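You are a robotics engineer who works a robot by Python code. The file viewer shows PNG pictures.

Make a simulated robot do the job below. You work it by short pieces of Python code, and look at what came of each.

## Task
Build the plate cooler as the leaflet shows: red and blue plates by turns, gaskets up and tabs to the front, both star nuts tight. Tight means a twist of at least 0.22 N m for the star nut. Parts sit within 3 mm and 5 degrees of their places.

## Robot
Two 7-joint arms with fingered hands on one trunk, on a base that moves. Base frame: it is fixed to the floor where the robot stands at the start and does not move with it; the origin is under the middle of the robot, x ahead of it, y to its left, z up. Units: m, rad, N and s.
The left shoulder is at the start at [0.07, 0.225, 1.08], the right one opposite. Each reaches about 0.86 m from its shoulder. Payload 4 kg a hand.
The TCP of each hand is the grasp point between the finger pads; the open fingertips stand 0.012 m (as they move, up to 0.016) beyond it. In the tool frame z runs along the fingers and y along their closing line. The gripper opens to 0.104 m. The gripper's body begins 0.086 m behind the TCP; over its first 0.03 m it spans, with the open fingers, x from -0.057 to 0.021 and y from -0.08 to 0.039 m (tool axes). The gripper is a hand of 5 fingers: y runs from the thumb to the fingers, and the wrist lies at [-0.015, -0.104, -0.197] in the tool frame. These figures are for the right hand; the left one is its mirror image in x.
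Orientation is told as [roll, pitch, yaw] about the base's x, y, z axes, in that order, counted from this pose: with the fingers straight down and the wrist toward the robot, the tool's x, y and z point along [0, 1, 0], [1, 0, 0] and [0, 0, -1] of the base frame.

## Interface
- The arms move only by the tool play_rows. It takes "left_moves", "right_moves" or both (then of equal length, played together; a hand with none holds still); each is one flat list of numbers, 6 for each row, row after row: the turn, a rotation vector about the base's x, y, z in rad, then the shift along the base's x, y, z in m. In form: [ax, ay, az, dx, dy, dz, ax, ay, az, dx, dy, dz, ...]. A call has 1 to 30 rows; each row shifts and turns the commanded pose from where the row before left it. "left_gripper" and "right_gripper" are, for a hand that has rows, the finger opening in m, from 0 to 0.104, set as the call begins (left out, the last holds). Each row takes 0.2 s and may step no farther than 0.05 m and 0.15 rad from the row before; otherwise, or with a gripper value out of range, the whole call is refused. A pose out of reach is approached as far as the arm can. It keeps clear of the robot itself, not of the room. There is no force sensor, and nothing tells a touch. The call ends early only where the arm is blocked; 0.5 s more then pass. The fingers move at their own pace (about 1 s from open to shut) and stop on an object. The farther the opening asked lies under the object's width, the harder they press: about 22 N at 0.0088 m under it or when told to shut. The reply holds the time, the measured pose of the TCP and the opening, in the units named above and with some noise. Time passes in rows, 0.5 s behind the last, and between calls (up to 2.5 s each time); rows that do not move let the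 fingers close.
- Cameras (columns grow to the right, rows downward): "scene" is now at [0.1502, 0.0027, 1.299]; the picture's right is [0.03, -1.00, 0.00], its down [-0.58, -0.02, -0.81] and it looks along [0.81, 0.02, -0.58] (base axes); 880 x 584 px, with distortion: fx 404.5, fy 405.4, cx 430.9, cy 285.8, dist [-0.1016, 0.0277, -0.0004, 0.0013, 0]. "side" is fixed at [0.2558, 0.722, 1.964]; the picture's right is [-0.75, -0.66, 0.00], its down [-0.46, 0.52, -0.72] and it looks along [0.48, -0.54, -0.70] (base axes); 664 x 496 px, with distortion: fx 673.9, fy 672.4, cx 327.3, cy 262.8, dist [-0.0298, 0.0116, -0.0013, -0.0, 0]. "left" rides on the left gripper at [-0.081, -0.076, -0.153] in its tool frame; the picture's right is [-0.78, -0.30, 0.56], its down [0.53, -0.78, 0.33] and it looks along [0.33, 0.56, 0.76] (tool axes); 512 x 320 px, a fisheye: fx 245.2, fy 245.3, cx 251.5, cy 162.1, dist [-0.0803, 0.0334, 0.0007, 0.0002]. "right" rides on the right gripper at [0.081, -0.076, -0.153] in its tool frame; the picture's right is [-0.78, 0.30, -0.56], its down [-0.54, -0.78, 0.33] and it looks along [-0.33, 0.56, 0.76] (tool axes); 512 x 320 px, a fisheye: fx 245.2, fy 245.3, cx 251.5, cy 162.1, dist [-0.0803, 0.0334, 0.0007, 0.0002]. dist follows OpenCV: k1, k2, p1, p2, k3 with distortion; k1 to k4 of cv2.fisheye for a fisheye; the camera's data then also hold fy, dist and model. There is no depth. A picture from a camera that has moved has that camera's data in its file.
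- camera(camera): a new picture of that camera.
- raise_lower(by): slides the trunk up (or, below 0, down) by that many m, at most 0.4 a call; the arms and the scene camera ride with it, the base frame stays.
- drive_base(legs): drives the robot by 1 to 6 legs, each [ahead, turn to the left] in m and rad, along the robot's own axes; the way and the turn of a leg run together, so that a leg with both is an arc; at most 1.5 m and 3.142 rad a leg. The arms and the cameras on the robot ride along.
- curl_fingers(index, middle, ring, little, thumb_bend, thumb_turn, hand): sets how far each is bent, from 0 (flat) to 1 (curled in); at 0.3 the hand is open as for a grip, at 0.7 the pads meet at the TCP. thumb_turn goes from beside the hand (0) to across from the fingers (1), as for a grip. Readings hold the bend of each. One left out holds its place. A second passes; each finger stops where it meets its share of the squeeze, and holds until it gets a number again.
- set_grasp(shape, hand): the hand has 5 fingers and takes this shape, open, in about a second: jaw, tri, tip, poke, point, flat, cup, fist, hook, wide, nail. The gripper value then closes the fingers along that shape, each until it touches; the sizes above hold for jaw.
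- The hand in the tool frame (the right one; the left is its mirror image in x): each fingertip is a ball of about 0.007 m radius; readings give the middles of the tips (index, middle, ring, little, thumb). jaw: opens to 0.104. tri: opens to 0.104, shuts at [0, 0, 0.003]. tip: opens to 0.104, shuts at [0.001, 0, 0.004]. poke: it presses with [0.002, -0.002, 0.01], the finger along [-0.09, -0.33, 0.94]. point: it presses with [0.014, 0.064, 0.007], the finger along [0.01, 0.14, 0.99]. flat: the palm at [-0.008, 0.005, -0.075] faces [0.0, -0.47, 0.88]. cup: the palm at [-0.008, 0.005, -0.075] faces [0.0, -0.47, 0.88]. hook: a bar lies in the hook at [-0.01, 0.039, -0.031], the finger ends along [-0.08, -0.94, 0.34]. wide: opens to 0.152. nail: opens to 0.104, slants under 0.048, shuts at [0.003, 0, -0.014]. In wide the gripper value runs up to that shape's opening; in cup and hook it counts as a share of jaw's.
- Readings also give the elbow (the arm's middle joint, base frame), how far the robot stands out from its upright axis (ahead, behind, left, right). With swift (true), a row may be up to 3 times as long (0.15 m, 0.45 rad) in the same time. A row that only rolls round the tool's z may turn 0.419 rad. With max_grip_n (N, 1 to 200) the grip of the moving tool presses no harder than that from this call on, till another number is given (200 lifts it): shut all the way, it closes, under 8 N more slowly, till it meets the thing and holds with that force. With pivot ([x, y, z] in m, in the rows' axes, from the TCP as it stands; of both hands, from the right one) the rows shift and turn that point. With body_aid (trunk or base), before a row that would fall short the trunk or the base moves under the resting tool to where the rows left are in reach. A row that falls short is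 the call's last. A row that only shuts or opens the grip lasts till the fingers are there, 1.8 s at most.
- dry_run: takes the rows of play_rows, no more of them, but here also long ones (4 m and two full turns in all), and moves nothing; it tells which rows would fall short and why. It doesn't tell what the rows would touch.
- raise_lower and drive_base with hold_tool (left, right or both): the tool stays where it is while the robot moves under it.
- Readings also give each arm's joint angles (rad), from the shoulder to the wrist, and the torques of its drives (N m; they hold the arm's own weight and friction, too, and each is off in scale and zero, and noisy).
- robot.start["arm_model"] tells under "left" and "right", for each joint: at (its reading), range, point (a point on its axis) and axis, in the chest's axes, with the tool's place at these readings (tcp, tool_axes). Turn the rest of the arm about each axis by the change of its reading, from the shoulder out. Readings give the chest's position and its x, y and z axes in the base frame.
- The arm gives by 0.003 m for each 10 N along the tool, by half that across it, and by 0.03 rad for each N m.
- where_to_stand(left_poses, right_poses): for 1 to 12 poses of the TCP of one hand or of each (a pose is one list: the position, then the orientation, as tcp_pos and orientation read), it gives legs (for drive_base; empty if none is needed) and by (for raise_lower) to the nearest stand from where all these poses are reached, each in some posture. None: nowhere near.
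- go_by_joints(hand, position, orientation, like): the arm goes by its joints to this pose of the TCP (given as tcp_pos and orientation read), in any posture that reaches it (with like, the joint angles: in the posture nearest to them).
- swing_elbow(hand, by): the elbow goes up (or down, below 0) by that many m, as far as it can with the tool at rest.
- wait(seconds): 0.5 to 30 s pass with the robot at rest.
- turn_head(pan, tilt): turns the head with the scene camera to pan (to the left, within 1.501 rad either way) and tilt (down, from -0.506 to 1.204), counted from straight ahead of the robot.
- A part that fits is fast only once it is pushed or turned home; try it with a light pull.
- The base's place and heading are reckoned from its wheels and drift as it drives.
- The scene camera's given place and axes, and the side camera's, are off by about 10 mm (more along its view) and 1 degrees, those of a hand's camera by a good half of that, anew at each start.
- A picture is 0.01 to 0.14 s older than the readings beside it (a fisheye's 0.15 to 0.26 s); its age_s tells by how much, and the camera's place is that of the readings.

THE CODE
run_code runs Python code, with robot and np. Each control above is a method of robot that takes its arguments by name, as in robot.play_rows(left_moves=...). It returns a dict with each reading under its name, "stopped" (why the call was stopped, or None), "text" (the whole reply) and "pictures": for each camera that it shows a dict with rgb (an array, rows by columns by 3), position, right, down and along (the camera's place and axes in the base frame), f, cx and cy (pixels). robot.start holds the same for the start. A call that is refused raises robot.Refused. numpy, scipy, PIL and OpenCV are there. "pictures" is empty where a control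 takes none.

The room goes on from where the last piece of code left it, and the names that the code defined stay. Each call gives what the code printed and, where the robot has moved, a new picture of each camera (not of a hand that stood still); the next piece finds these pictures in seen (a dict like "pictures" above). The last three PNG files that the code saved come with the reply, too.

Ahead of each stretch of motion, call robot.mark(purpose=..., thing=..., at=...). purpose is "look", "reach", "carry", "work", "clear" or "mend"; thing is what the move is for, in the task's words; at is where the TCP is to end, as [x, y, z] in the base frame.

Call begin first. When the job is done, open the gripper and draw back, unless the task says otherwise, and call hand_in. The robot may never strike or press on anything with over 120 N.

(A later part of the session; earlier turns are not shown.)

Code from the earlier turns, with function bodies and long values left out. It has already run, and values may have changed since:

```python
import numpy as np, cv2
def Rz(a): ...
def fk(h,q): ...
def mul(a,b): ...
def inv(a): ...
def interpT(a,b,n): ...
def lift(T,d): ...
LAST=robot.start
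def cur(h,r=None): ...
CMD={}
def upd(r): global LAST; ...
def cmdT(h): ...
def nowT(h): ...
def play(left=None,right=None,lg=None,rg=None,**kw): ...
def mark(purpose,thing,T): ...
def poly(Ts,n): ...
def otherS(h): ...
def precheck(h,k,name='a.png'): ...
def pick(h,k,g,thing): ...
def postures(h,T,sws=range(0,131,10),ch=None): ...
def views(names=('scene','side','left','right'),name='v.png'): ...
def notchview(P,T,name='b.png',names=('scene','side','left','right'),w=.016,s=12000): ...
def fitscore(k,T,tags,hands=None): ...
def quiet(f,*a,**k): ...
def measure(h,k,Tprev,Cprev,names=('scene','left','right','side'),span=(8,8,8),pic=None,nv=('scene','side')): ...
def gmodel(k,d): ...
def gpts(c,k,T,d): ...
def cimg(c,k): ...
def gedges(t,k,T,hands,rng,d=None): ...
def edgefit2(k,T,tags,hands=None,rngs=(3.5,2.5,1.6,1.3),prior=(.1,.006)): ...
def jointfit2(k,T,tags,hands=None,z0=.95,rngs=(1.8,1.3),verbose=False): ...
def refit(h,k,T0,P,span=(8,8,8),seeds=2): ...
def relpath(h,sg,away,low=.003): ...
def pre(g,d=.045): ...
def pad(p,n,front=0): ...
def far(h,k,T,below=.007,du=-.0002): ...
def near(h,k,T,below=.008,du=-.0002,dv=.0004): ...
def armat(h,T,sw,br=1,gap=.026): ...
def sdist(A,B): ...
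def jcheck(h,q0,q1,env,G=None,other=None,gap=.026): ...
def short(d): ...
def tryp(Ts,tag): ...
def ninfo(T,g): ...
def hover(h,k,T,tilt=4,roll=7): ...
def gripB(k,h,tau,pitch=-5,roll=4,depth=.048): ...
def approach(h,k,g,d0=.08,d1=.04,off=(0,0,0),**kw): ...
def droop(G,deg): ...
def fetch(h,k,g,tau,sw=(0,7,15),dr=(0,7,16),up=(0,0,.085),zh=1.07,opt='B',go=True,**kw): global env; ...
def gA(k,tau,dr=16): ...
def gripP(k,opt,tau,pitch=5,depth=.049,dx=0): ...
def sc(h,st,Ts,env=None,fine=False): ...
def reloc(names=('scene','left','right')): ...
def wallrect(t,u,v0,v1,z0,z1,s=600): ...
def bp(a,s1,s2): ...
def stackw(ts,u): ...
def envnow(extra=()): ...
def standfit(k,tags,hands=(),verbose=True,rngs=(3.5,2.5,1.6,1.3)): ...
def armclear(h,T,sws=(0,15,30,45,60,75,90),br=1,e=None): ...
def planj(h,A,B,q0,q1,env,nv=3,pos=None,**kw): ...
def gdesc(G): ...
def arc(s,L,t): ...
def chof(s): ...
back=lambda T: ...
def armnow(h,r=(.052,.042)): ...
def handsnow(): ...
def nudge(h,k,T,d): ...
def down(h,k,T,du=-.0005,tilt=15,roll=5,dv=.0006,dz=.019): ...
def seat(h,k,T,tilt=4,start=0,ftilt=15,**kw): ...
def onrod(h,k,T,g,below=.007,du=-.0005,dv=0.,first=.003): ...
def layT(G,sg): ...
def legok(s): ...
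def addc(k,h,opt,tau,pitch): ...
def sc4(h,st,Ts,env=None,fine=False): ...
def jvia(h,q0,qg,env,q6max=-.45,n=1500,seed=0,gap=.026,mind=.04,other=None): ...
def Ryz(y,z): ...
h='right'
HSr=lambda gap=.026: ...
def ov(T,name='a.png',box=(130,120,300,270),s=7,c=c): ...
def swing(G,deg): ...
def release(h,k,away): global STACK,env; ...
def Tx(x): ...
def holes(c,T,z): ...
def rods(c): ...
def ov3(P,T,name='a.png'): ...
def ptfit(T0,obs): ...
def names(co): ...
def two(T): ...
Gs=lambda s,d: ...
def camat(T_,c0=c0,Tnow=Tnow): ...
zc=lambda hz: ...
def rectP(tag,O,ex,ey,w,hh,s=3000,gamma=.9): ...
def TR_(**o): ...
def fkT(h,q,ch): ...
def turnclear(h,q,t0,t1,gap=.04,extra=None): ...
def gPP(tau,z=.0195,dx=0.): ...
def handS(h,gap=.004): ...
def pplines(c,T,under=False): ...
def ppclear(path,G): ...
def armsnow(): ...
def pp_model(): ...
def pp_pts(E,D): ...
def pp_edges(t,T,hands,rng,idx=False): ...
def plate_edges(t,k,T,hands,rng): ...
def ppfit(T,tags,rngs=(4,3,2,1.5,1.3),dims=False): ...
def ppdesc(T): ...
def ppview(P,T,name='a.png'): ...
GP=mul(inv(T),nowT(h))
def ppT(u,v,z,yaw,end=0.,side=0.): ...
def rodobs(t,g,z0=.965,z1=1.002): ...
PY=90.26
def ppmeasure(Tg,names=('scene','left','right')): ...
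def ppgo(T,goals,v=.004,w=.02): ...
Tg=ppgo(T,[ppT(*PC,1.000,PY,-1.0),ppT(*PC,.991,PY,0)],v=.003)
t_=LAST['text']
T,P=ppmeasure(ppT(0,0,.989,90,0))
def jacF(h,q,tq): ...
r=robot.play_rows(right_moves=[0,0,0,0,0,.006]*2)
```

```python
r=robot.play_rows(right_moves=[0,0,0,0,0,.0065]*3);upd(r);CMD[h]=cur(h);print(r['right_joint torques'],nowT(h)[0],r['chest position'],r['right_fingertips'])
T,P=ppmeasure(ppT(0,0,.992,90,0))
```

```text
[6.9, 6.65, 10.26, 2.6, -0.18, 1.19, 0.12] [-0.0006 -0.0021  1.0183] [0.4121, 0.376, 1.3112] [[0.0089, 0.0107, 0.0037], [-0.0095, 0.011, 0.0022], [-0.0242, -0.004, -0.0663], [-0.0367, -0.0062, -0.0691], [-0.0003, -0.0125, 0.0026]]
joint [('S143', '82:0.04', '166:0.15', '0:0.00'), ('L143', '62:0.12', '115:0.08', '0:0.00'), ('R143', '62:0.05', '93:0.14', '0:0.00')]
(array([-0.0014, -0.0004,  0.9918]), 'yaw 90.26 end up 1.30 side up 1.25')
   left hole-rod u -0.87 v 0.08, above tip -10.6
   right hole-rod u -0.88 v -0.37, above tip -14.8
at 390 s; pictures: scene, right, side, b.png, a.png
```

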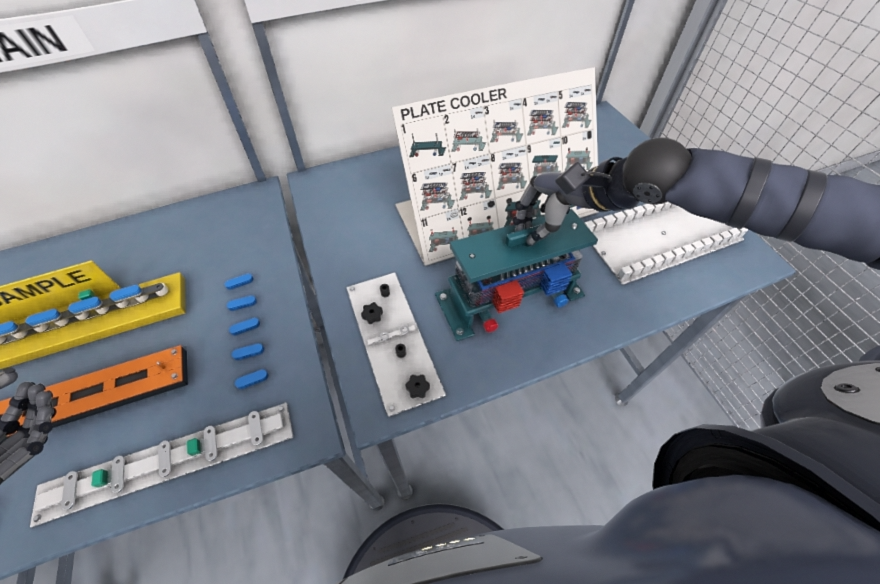

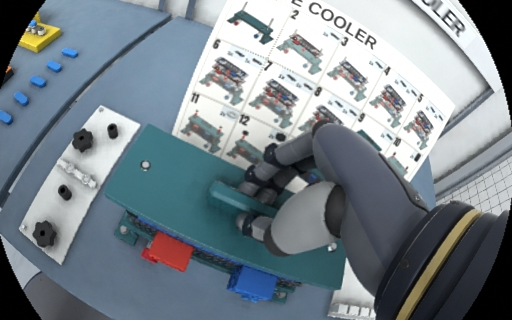

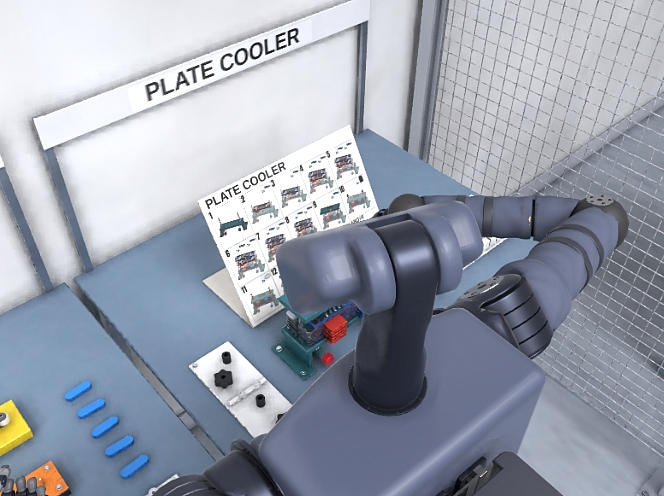

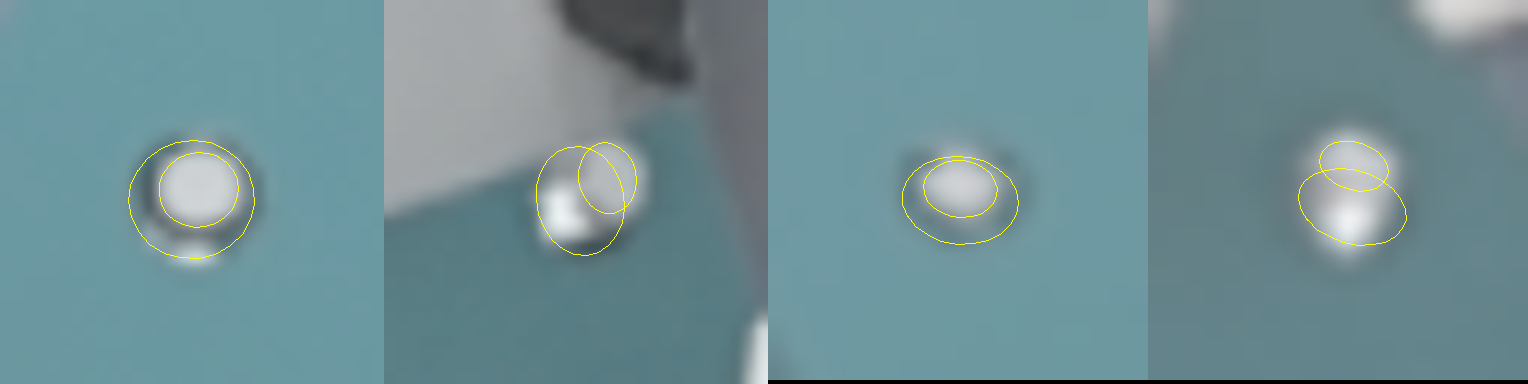

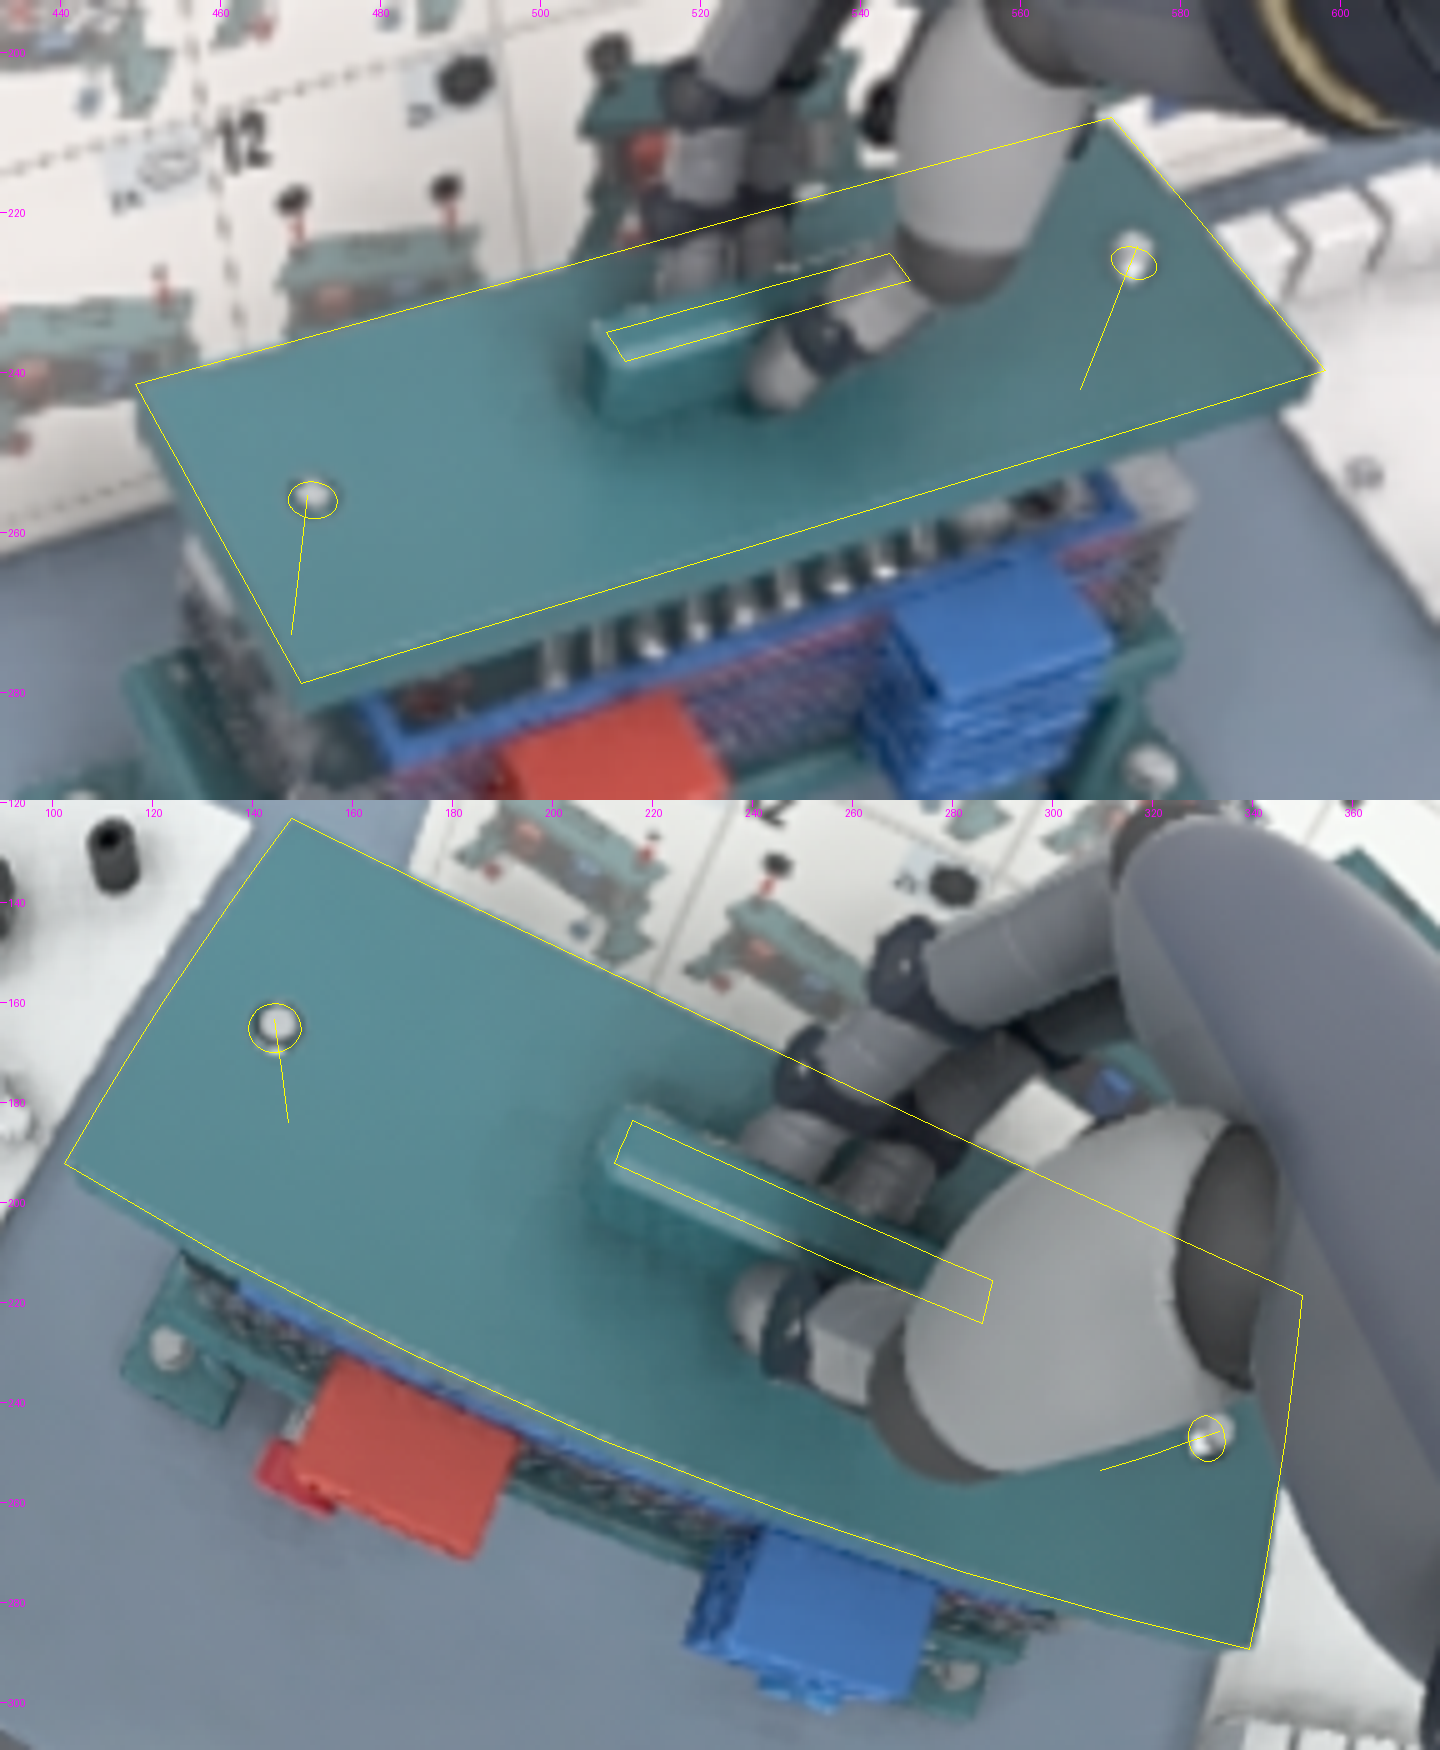

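```python
def wrench(ref): J=jacF(h,LAST['right_joint angles'],None);return np.linalg.lstsq(J,np.array(LAST['right_joint torques'])-np.array(ref),rcond=None)[0].round(2)
TREF=LAST['right_joint torques'];z0=T[0][2];PC=(-.00055,-.0003)
mark('carry','pressure plate',mul(ppT(0,0,.96,90),GP))
Tg=ppgo(T,[ppT(*PC,z0,PY,1.3,.3),ppT(*PC,z0-.003,PY,1.3,.3)],v=.0012,w=.008);T,P=ppmeasure(Tg);print(wrench(TREF))
```

```text
right at [ 0.0001 -0.0005  1.0139] err mm [ 0.3  1.5 -1.4] rot [ 0.001  0.004 -0.003] gap 0.0087 q [0.723, 1.389, -1.009, 2.056, 1.051, -0.709, 0.85] elb [-0.37 -0.23  1.26] t 390.8
joint [('S144', '86:0.04', '164:0.16', '0:0.00'), ('L144', '64:0.10', '113:0.15', '0:0.00'), ('R144', '68:0.04', '93:0.10', '0:0.00')]
(array([-0.0006,  0.0001,  0.9901]), 'yaw 90.70 end up 0.20 side up 0.52')
   left hole-rod u -0.80 v 0.64, above tip -14.1
   right hole-rod u 0.64 v 0.15, above tip -14.7
[-1.    0.13 -0.37  0.45 -0.42  0.2 ]
at 391 s; pictures: scene, right, side, b.png, a.png
```

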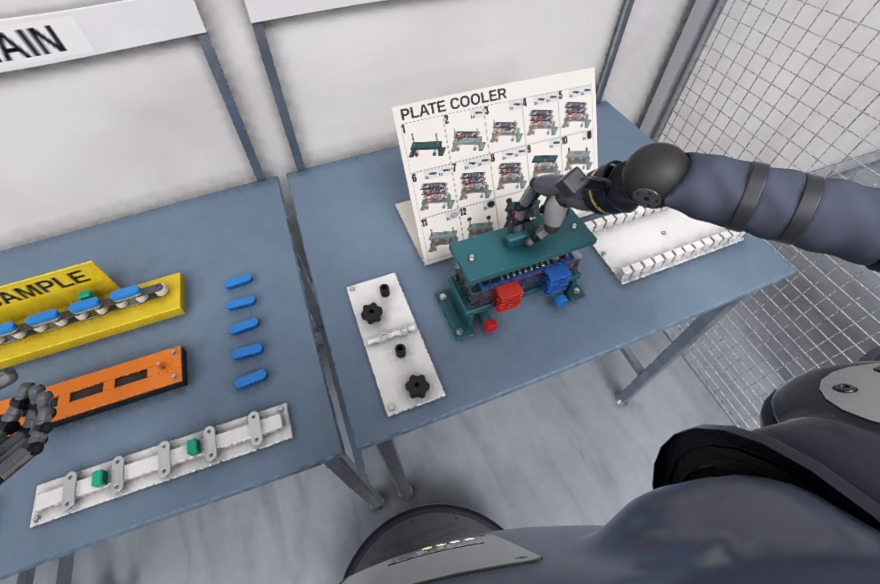

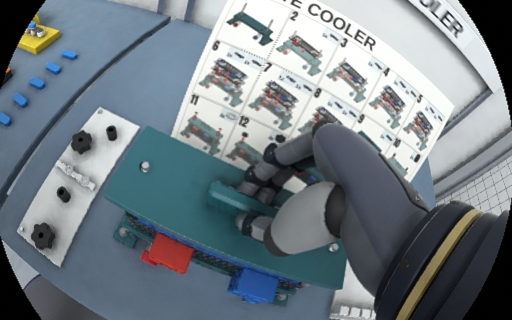

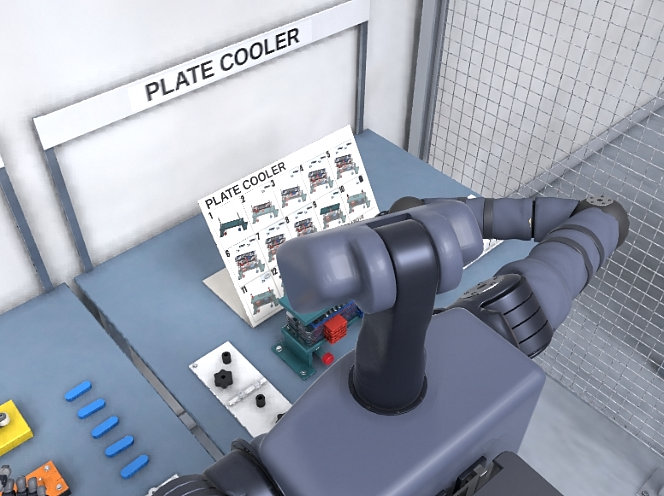

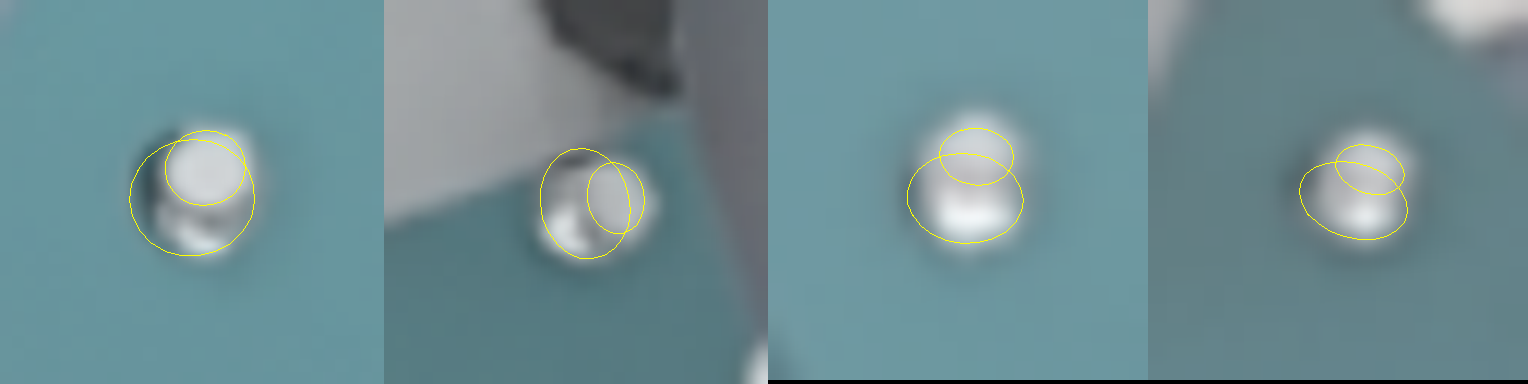

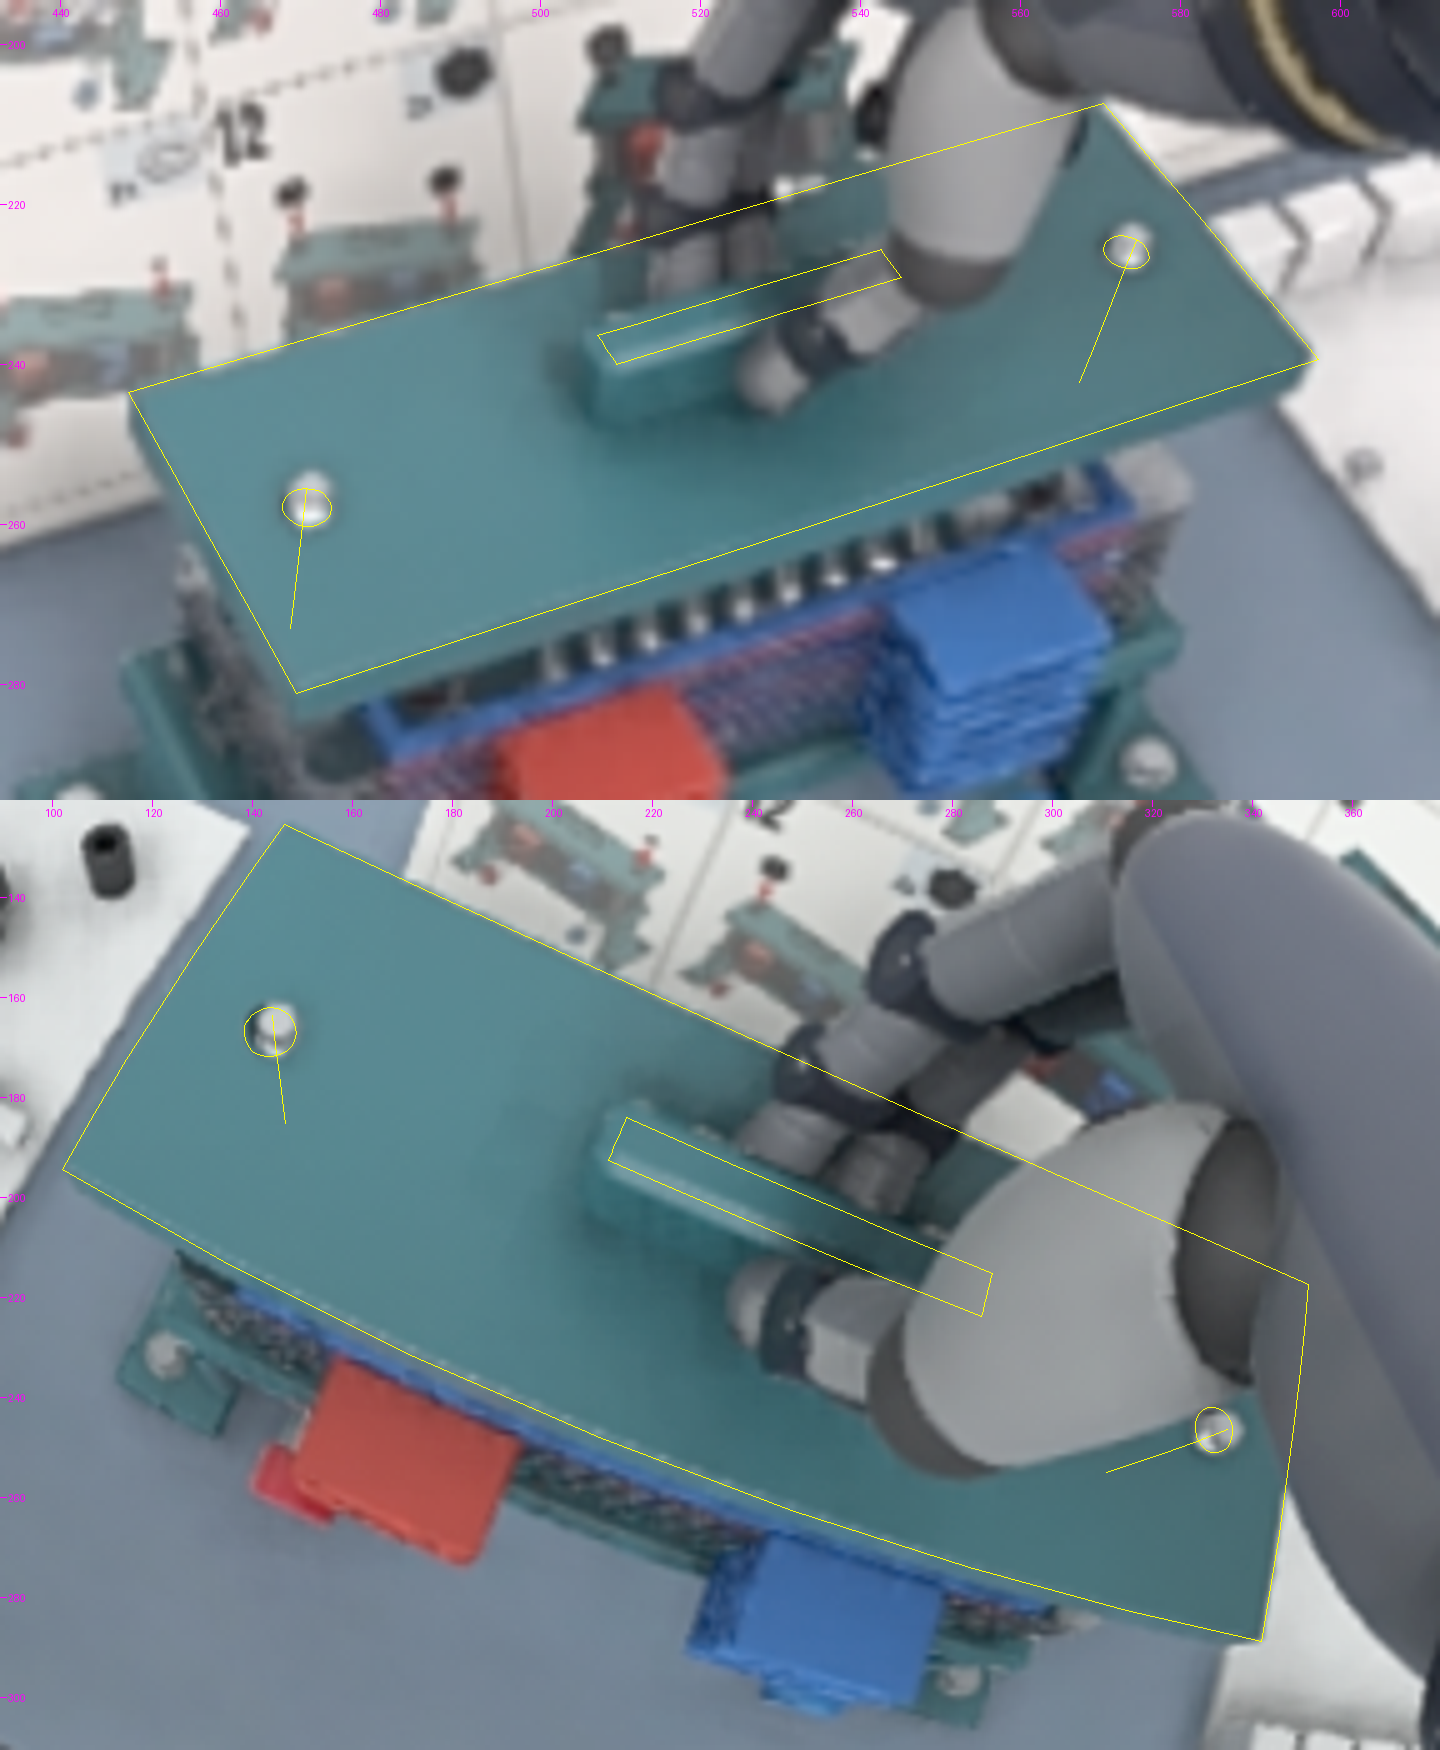

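```python
def ppnudge(T,du,dv,dyaw,dz,n=3):
    a=cmdT(h);R=Rz(np.radians(dyaw));c=T[0];b=(c+R@(a[0]-c)+[du,dv,dz],R@a[1]);play(right=interpT(a,b,n));return (T[0]+[du,dv,dz],R@T[1])
Tg=ppnudge(T,.00005,-.0005,-.5,-.001);T,P=ppmeasure(Tg);print(wrench(TREF))
```

```text
right at [ 0.0002 -0.0016  1.0119] err mm [ 0.4  0.9 -2.4] rot [0.002 0.003 0.   ] gap 0.0087 q [0.719, 1.386, -1.009, 2.056, 1.037, -0.71, 0.864] elb [-0.37 -0.23  1.25] t 391.5
joint [('S145', '82:0.04', '163:0.12', '0:0.00'), ('L145', '62:0.11', '114:0.12', '0:0.00'), ('R145', '64:0.04', '94:0.11', '0:0.00')]
(array([-0.0002,  0.0001,  0.9872]), 'yaw 90.34 end up 0.36 side up 0.54')
   left hole-rod u 0.22 v 0.62, above tip -16.7
   right hole-rod u 0.47 v 0.13, above tip -17.9
[ 0.28  2.63  0.9  -0.1  -0.03 -0.1 ]
at 392 s; pictures: scene, side, b.png, a.png
```

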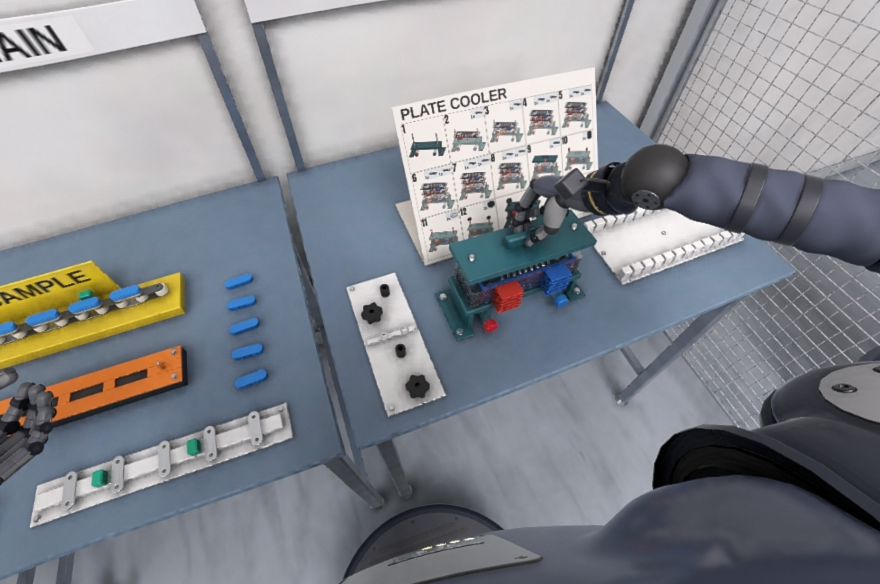

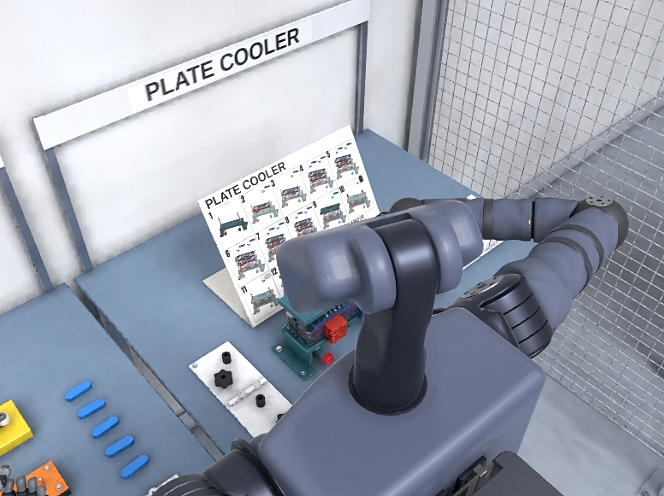

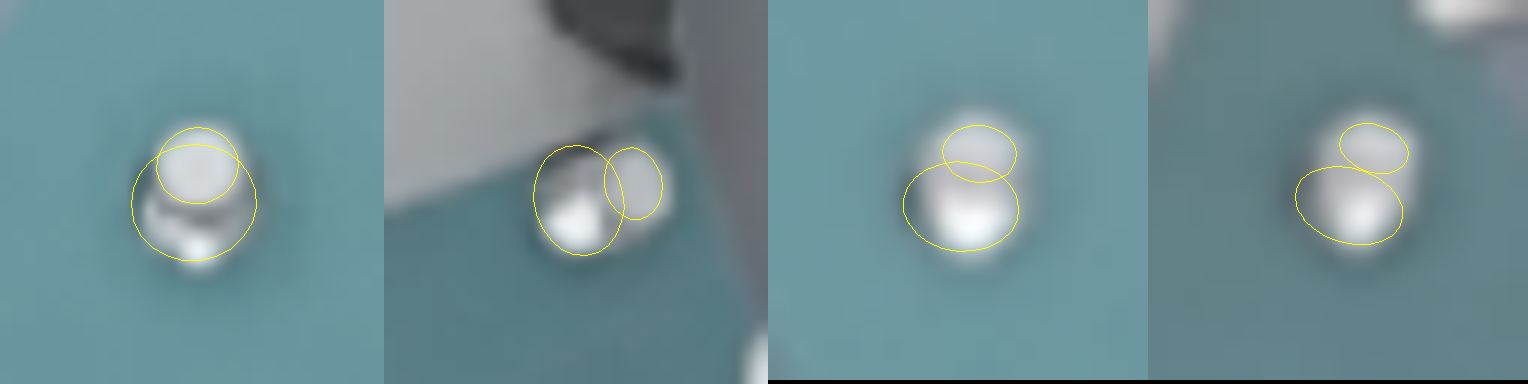

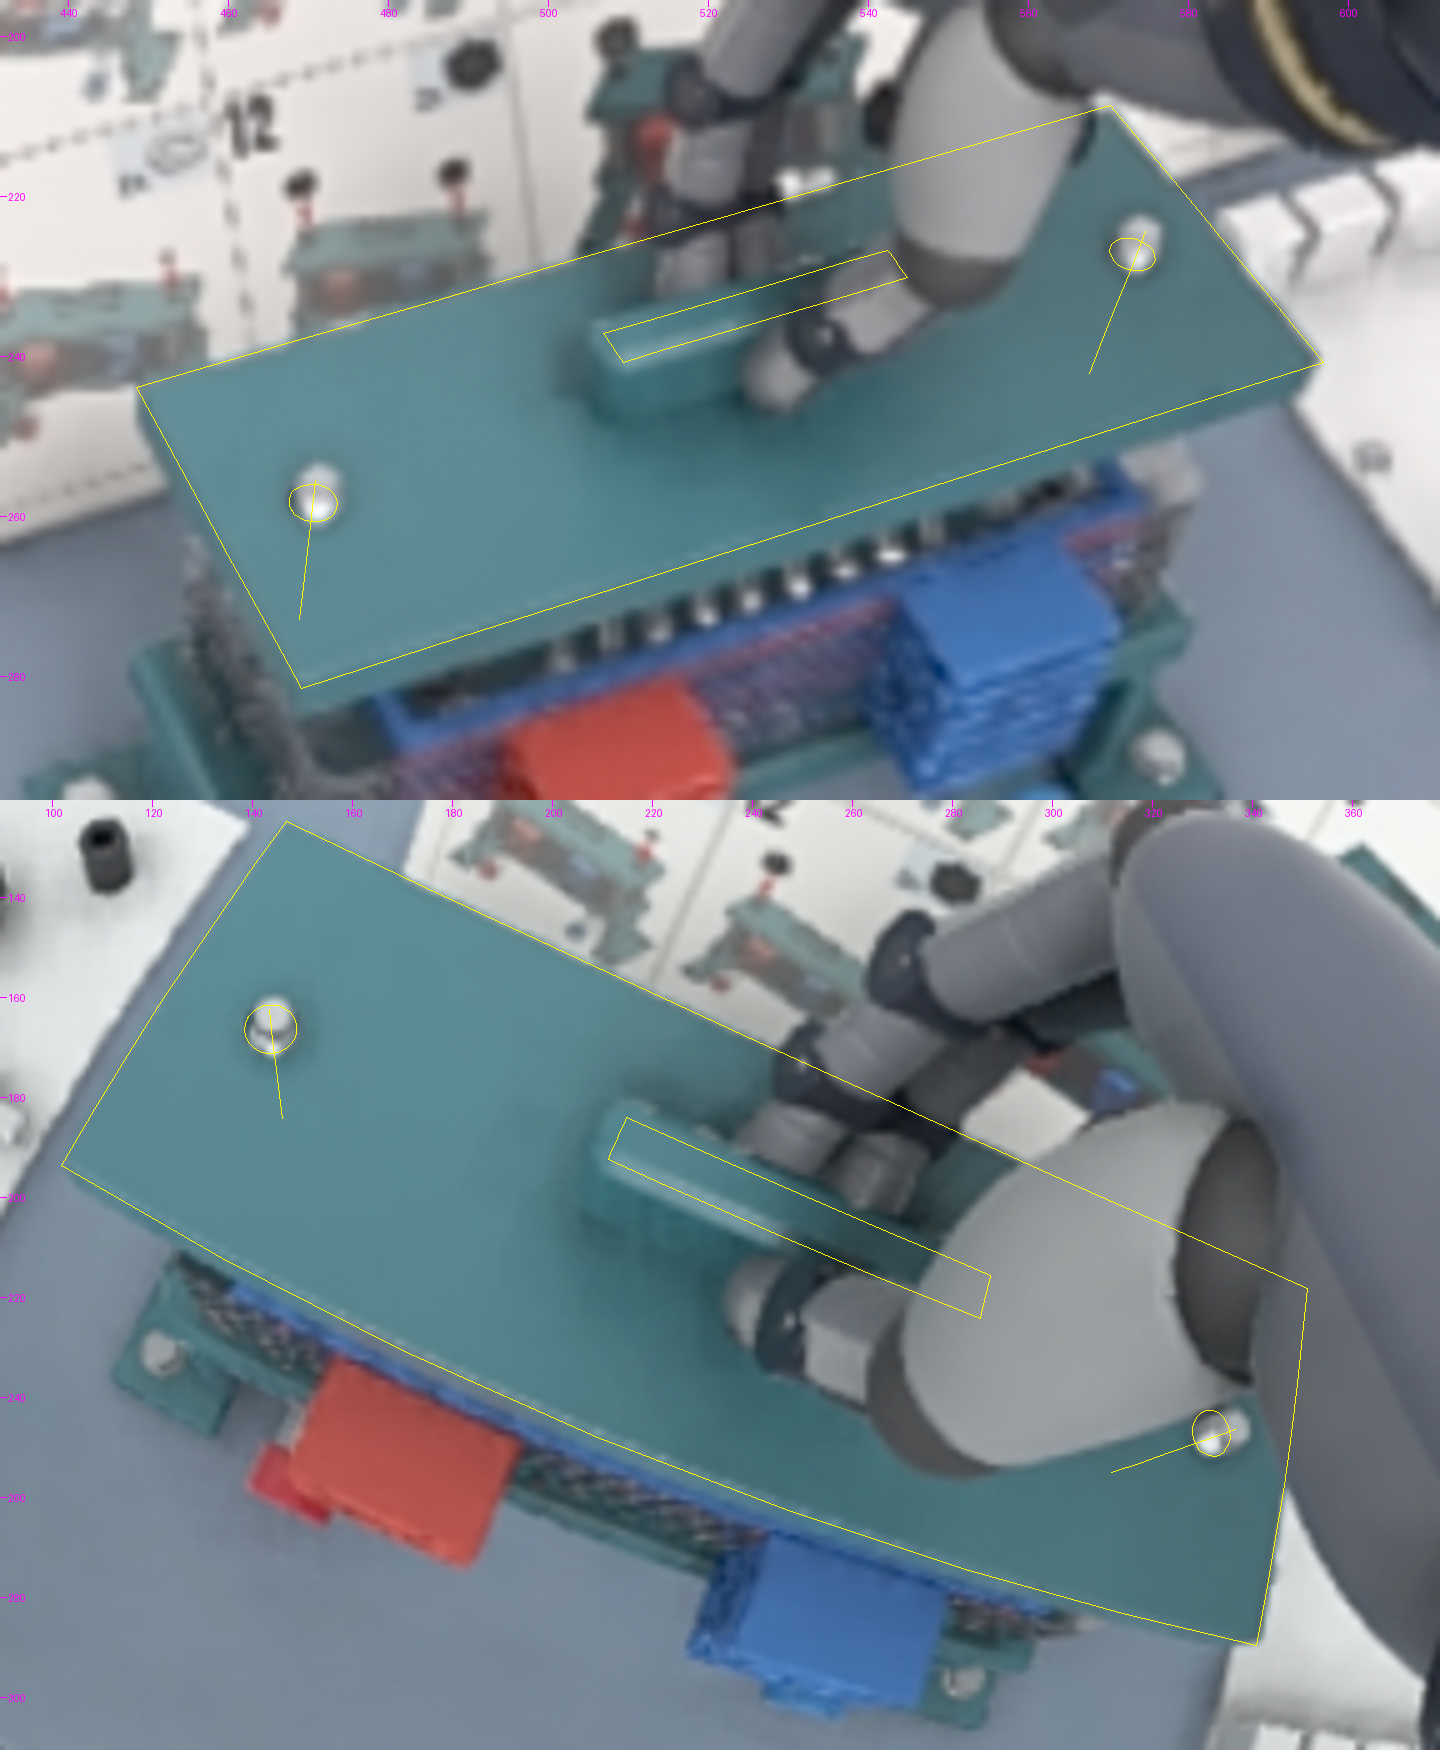

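```python
import inspect
print(T)
print(cmdT('right') if callable(cmdT) else cmdT)
print(nowT('right'))
```

```text
(array([-0.0002,  0.0001,  0.9872]), array([[-0.0059, -0.9999,  0.0095],
       [ 1.    , -0.0059, -0.0062],
       [ 0.0062,  0.0095,  0.9999]]))
(array([-0.0002, -0.0026,  1.0143]), array([[ 0.0035,  0.9997,  0.0245],
       [ 0.9594, -0.0102,  0.282 ],
       [ 0.2822,  0.0226, -0.9591]]))
(array([ 0.0002, -0.0016,  1.0119]), array([[ 0.0041,  0.9997,  0.0221],
       [ 0.9588, -0.0102,  0.2838],
       [ 0.284 ,  0.02  , -0.9586]]))
at 392 s; pictures: none, as the robot has not moved
```

```python
h='right'
print(wrench(TREF))
g=ppT(-.0004,-0.0001,.973,90.26,0.1,0.2)
mark('carry','pressure plate',mul(g,mul(inv(T),cmdT(h))))
Tg=ppgo(T,[g],v=.005,w=.02)
print(wrench(TREF)); print(cmdT(h)[0],nowT(h)[0])
```

```text
[ 0.28  2.63  0.9  -0.1  -0.03 -0.1 ]
right at [ 0.0001 -0.0022  0.9981] err mm [ 0.7  0.4 -2. ] rot [0.003 0.001 0.002] gap 0.0087 q [0.691, 1.375, -1.023, 2.044, 0.988, -0.677, 0.885] elb [-0.37 -0.23  1.25] t 392.8
[-4.46 -0.45  0.3   0.37 -1.   -0.13]
[-0.0006 -0.0027  1.0001] [ 0.0001 -0.0022  0.9981]
at 393 s; pictures: scene, right, side
```

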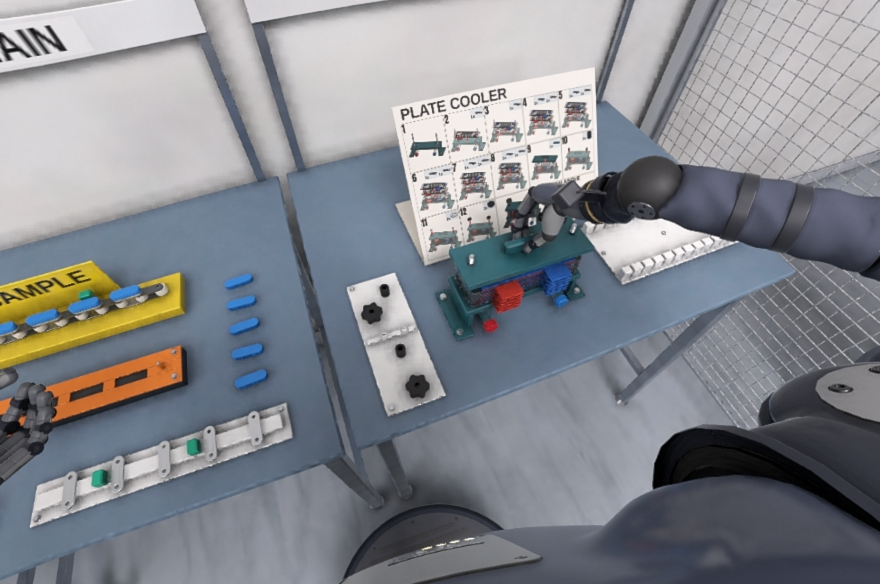

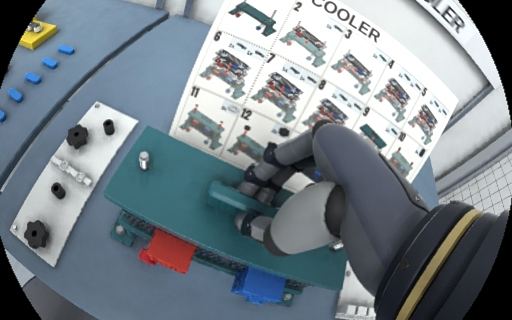

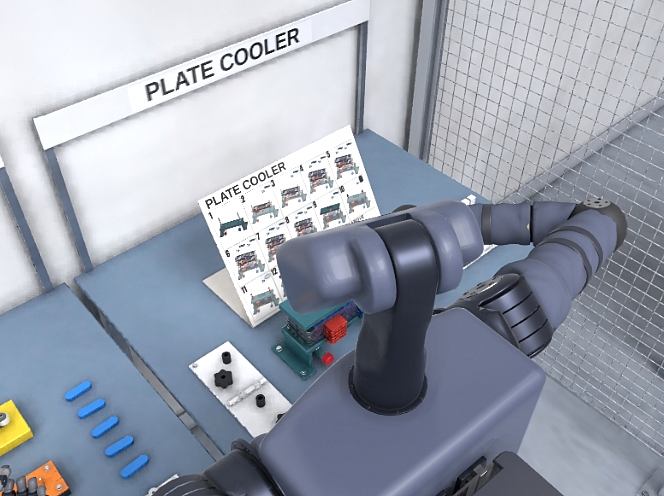

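```python
g=ppT(-.0004,-0.0001,.9580,90.26,0.1,0.2)
mark('carry','pressure plate',mul(g,mul(inv(Tg),cmdT(h))))
Tg=ppgo(Tg,[g],v=.005,w=.02)
print(wrench(TREF)); print(cmdT(h)[0],nowT(h)[0])
T,P=ppmeasure(Tg)
```

```text
right at [ 0.0011 -0.0015  0.9854] err mm [1.7 1.2 0.3] rot [0.004 0.001 0.004] gap 0.0091 q [0.667, 1.358, -1.031, 2.021, 0.955, -0.649, 0.892] elb [-0.36 -0.23  1.25] t 393.9
[-0.28 -1.3  -1.93  0.38 -0.42  0.03]
[-0.0006 -0.0027  0.9851] [ 0.0011 -0.0015  0.9854]
joint [('S146', '92:0.04', '162:0.12', '0:0.00'), ('L146', '62:0.11', '68:0.10', '0:0.00'), ('R146', '64:0.05', '93:0.13', '0:0.00')]
(array([-0.0001,  0.0002,  0.9595]), 'yaw 90.20 end up 0.01 side up -0.20')
   left hole-rod u 0.53 v 0.72, above tip -45.0
   right hole-rod u 0.33 v 0.23, above tip -45.0
at 394 s; pictures: scene, right, side, b.png, a.png
```

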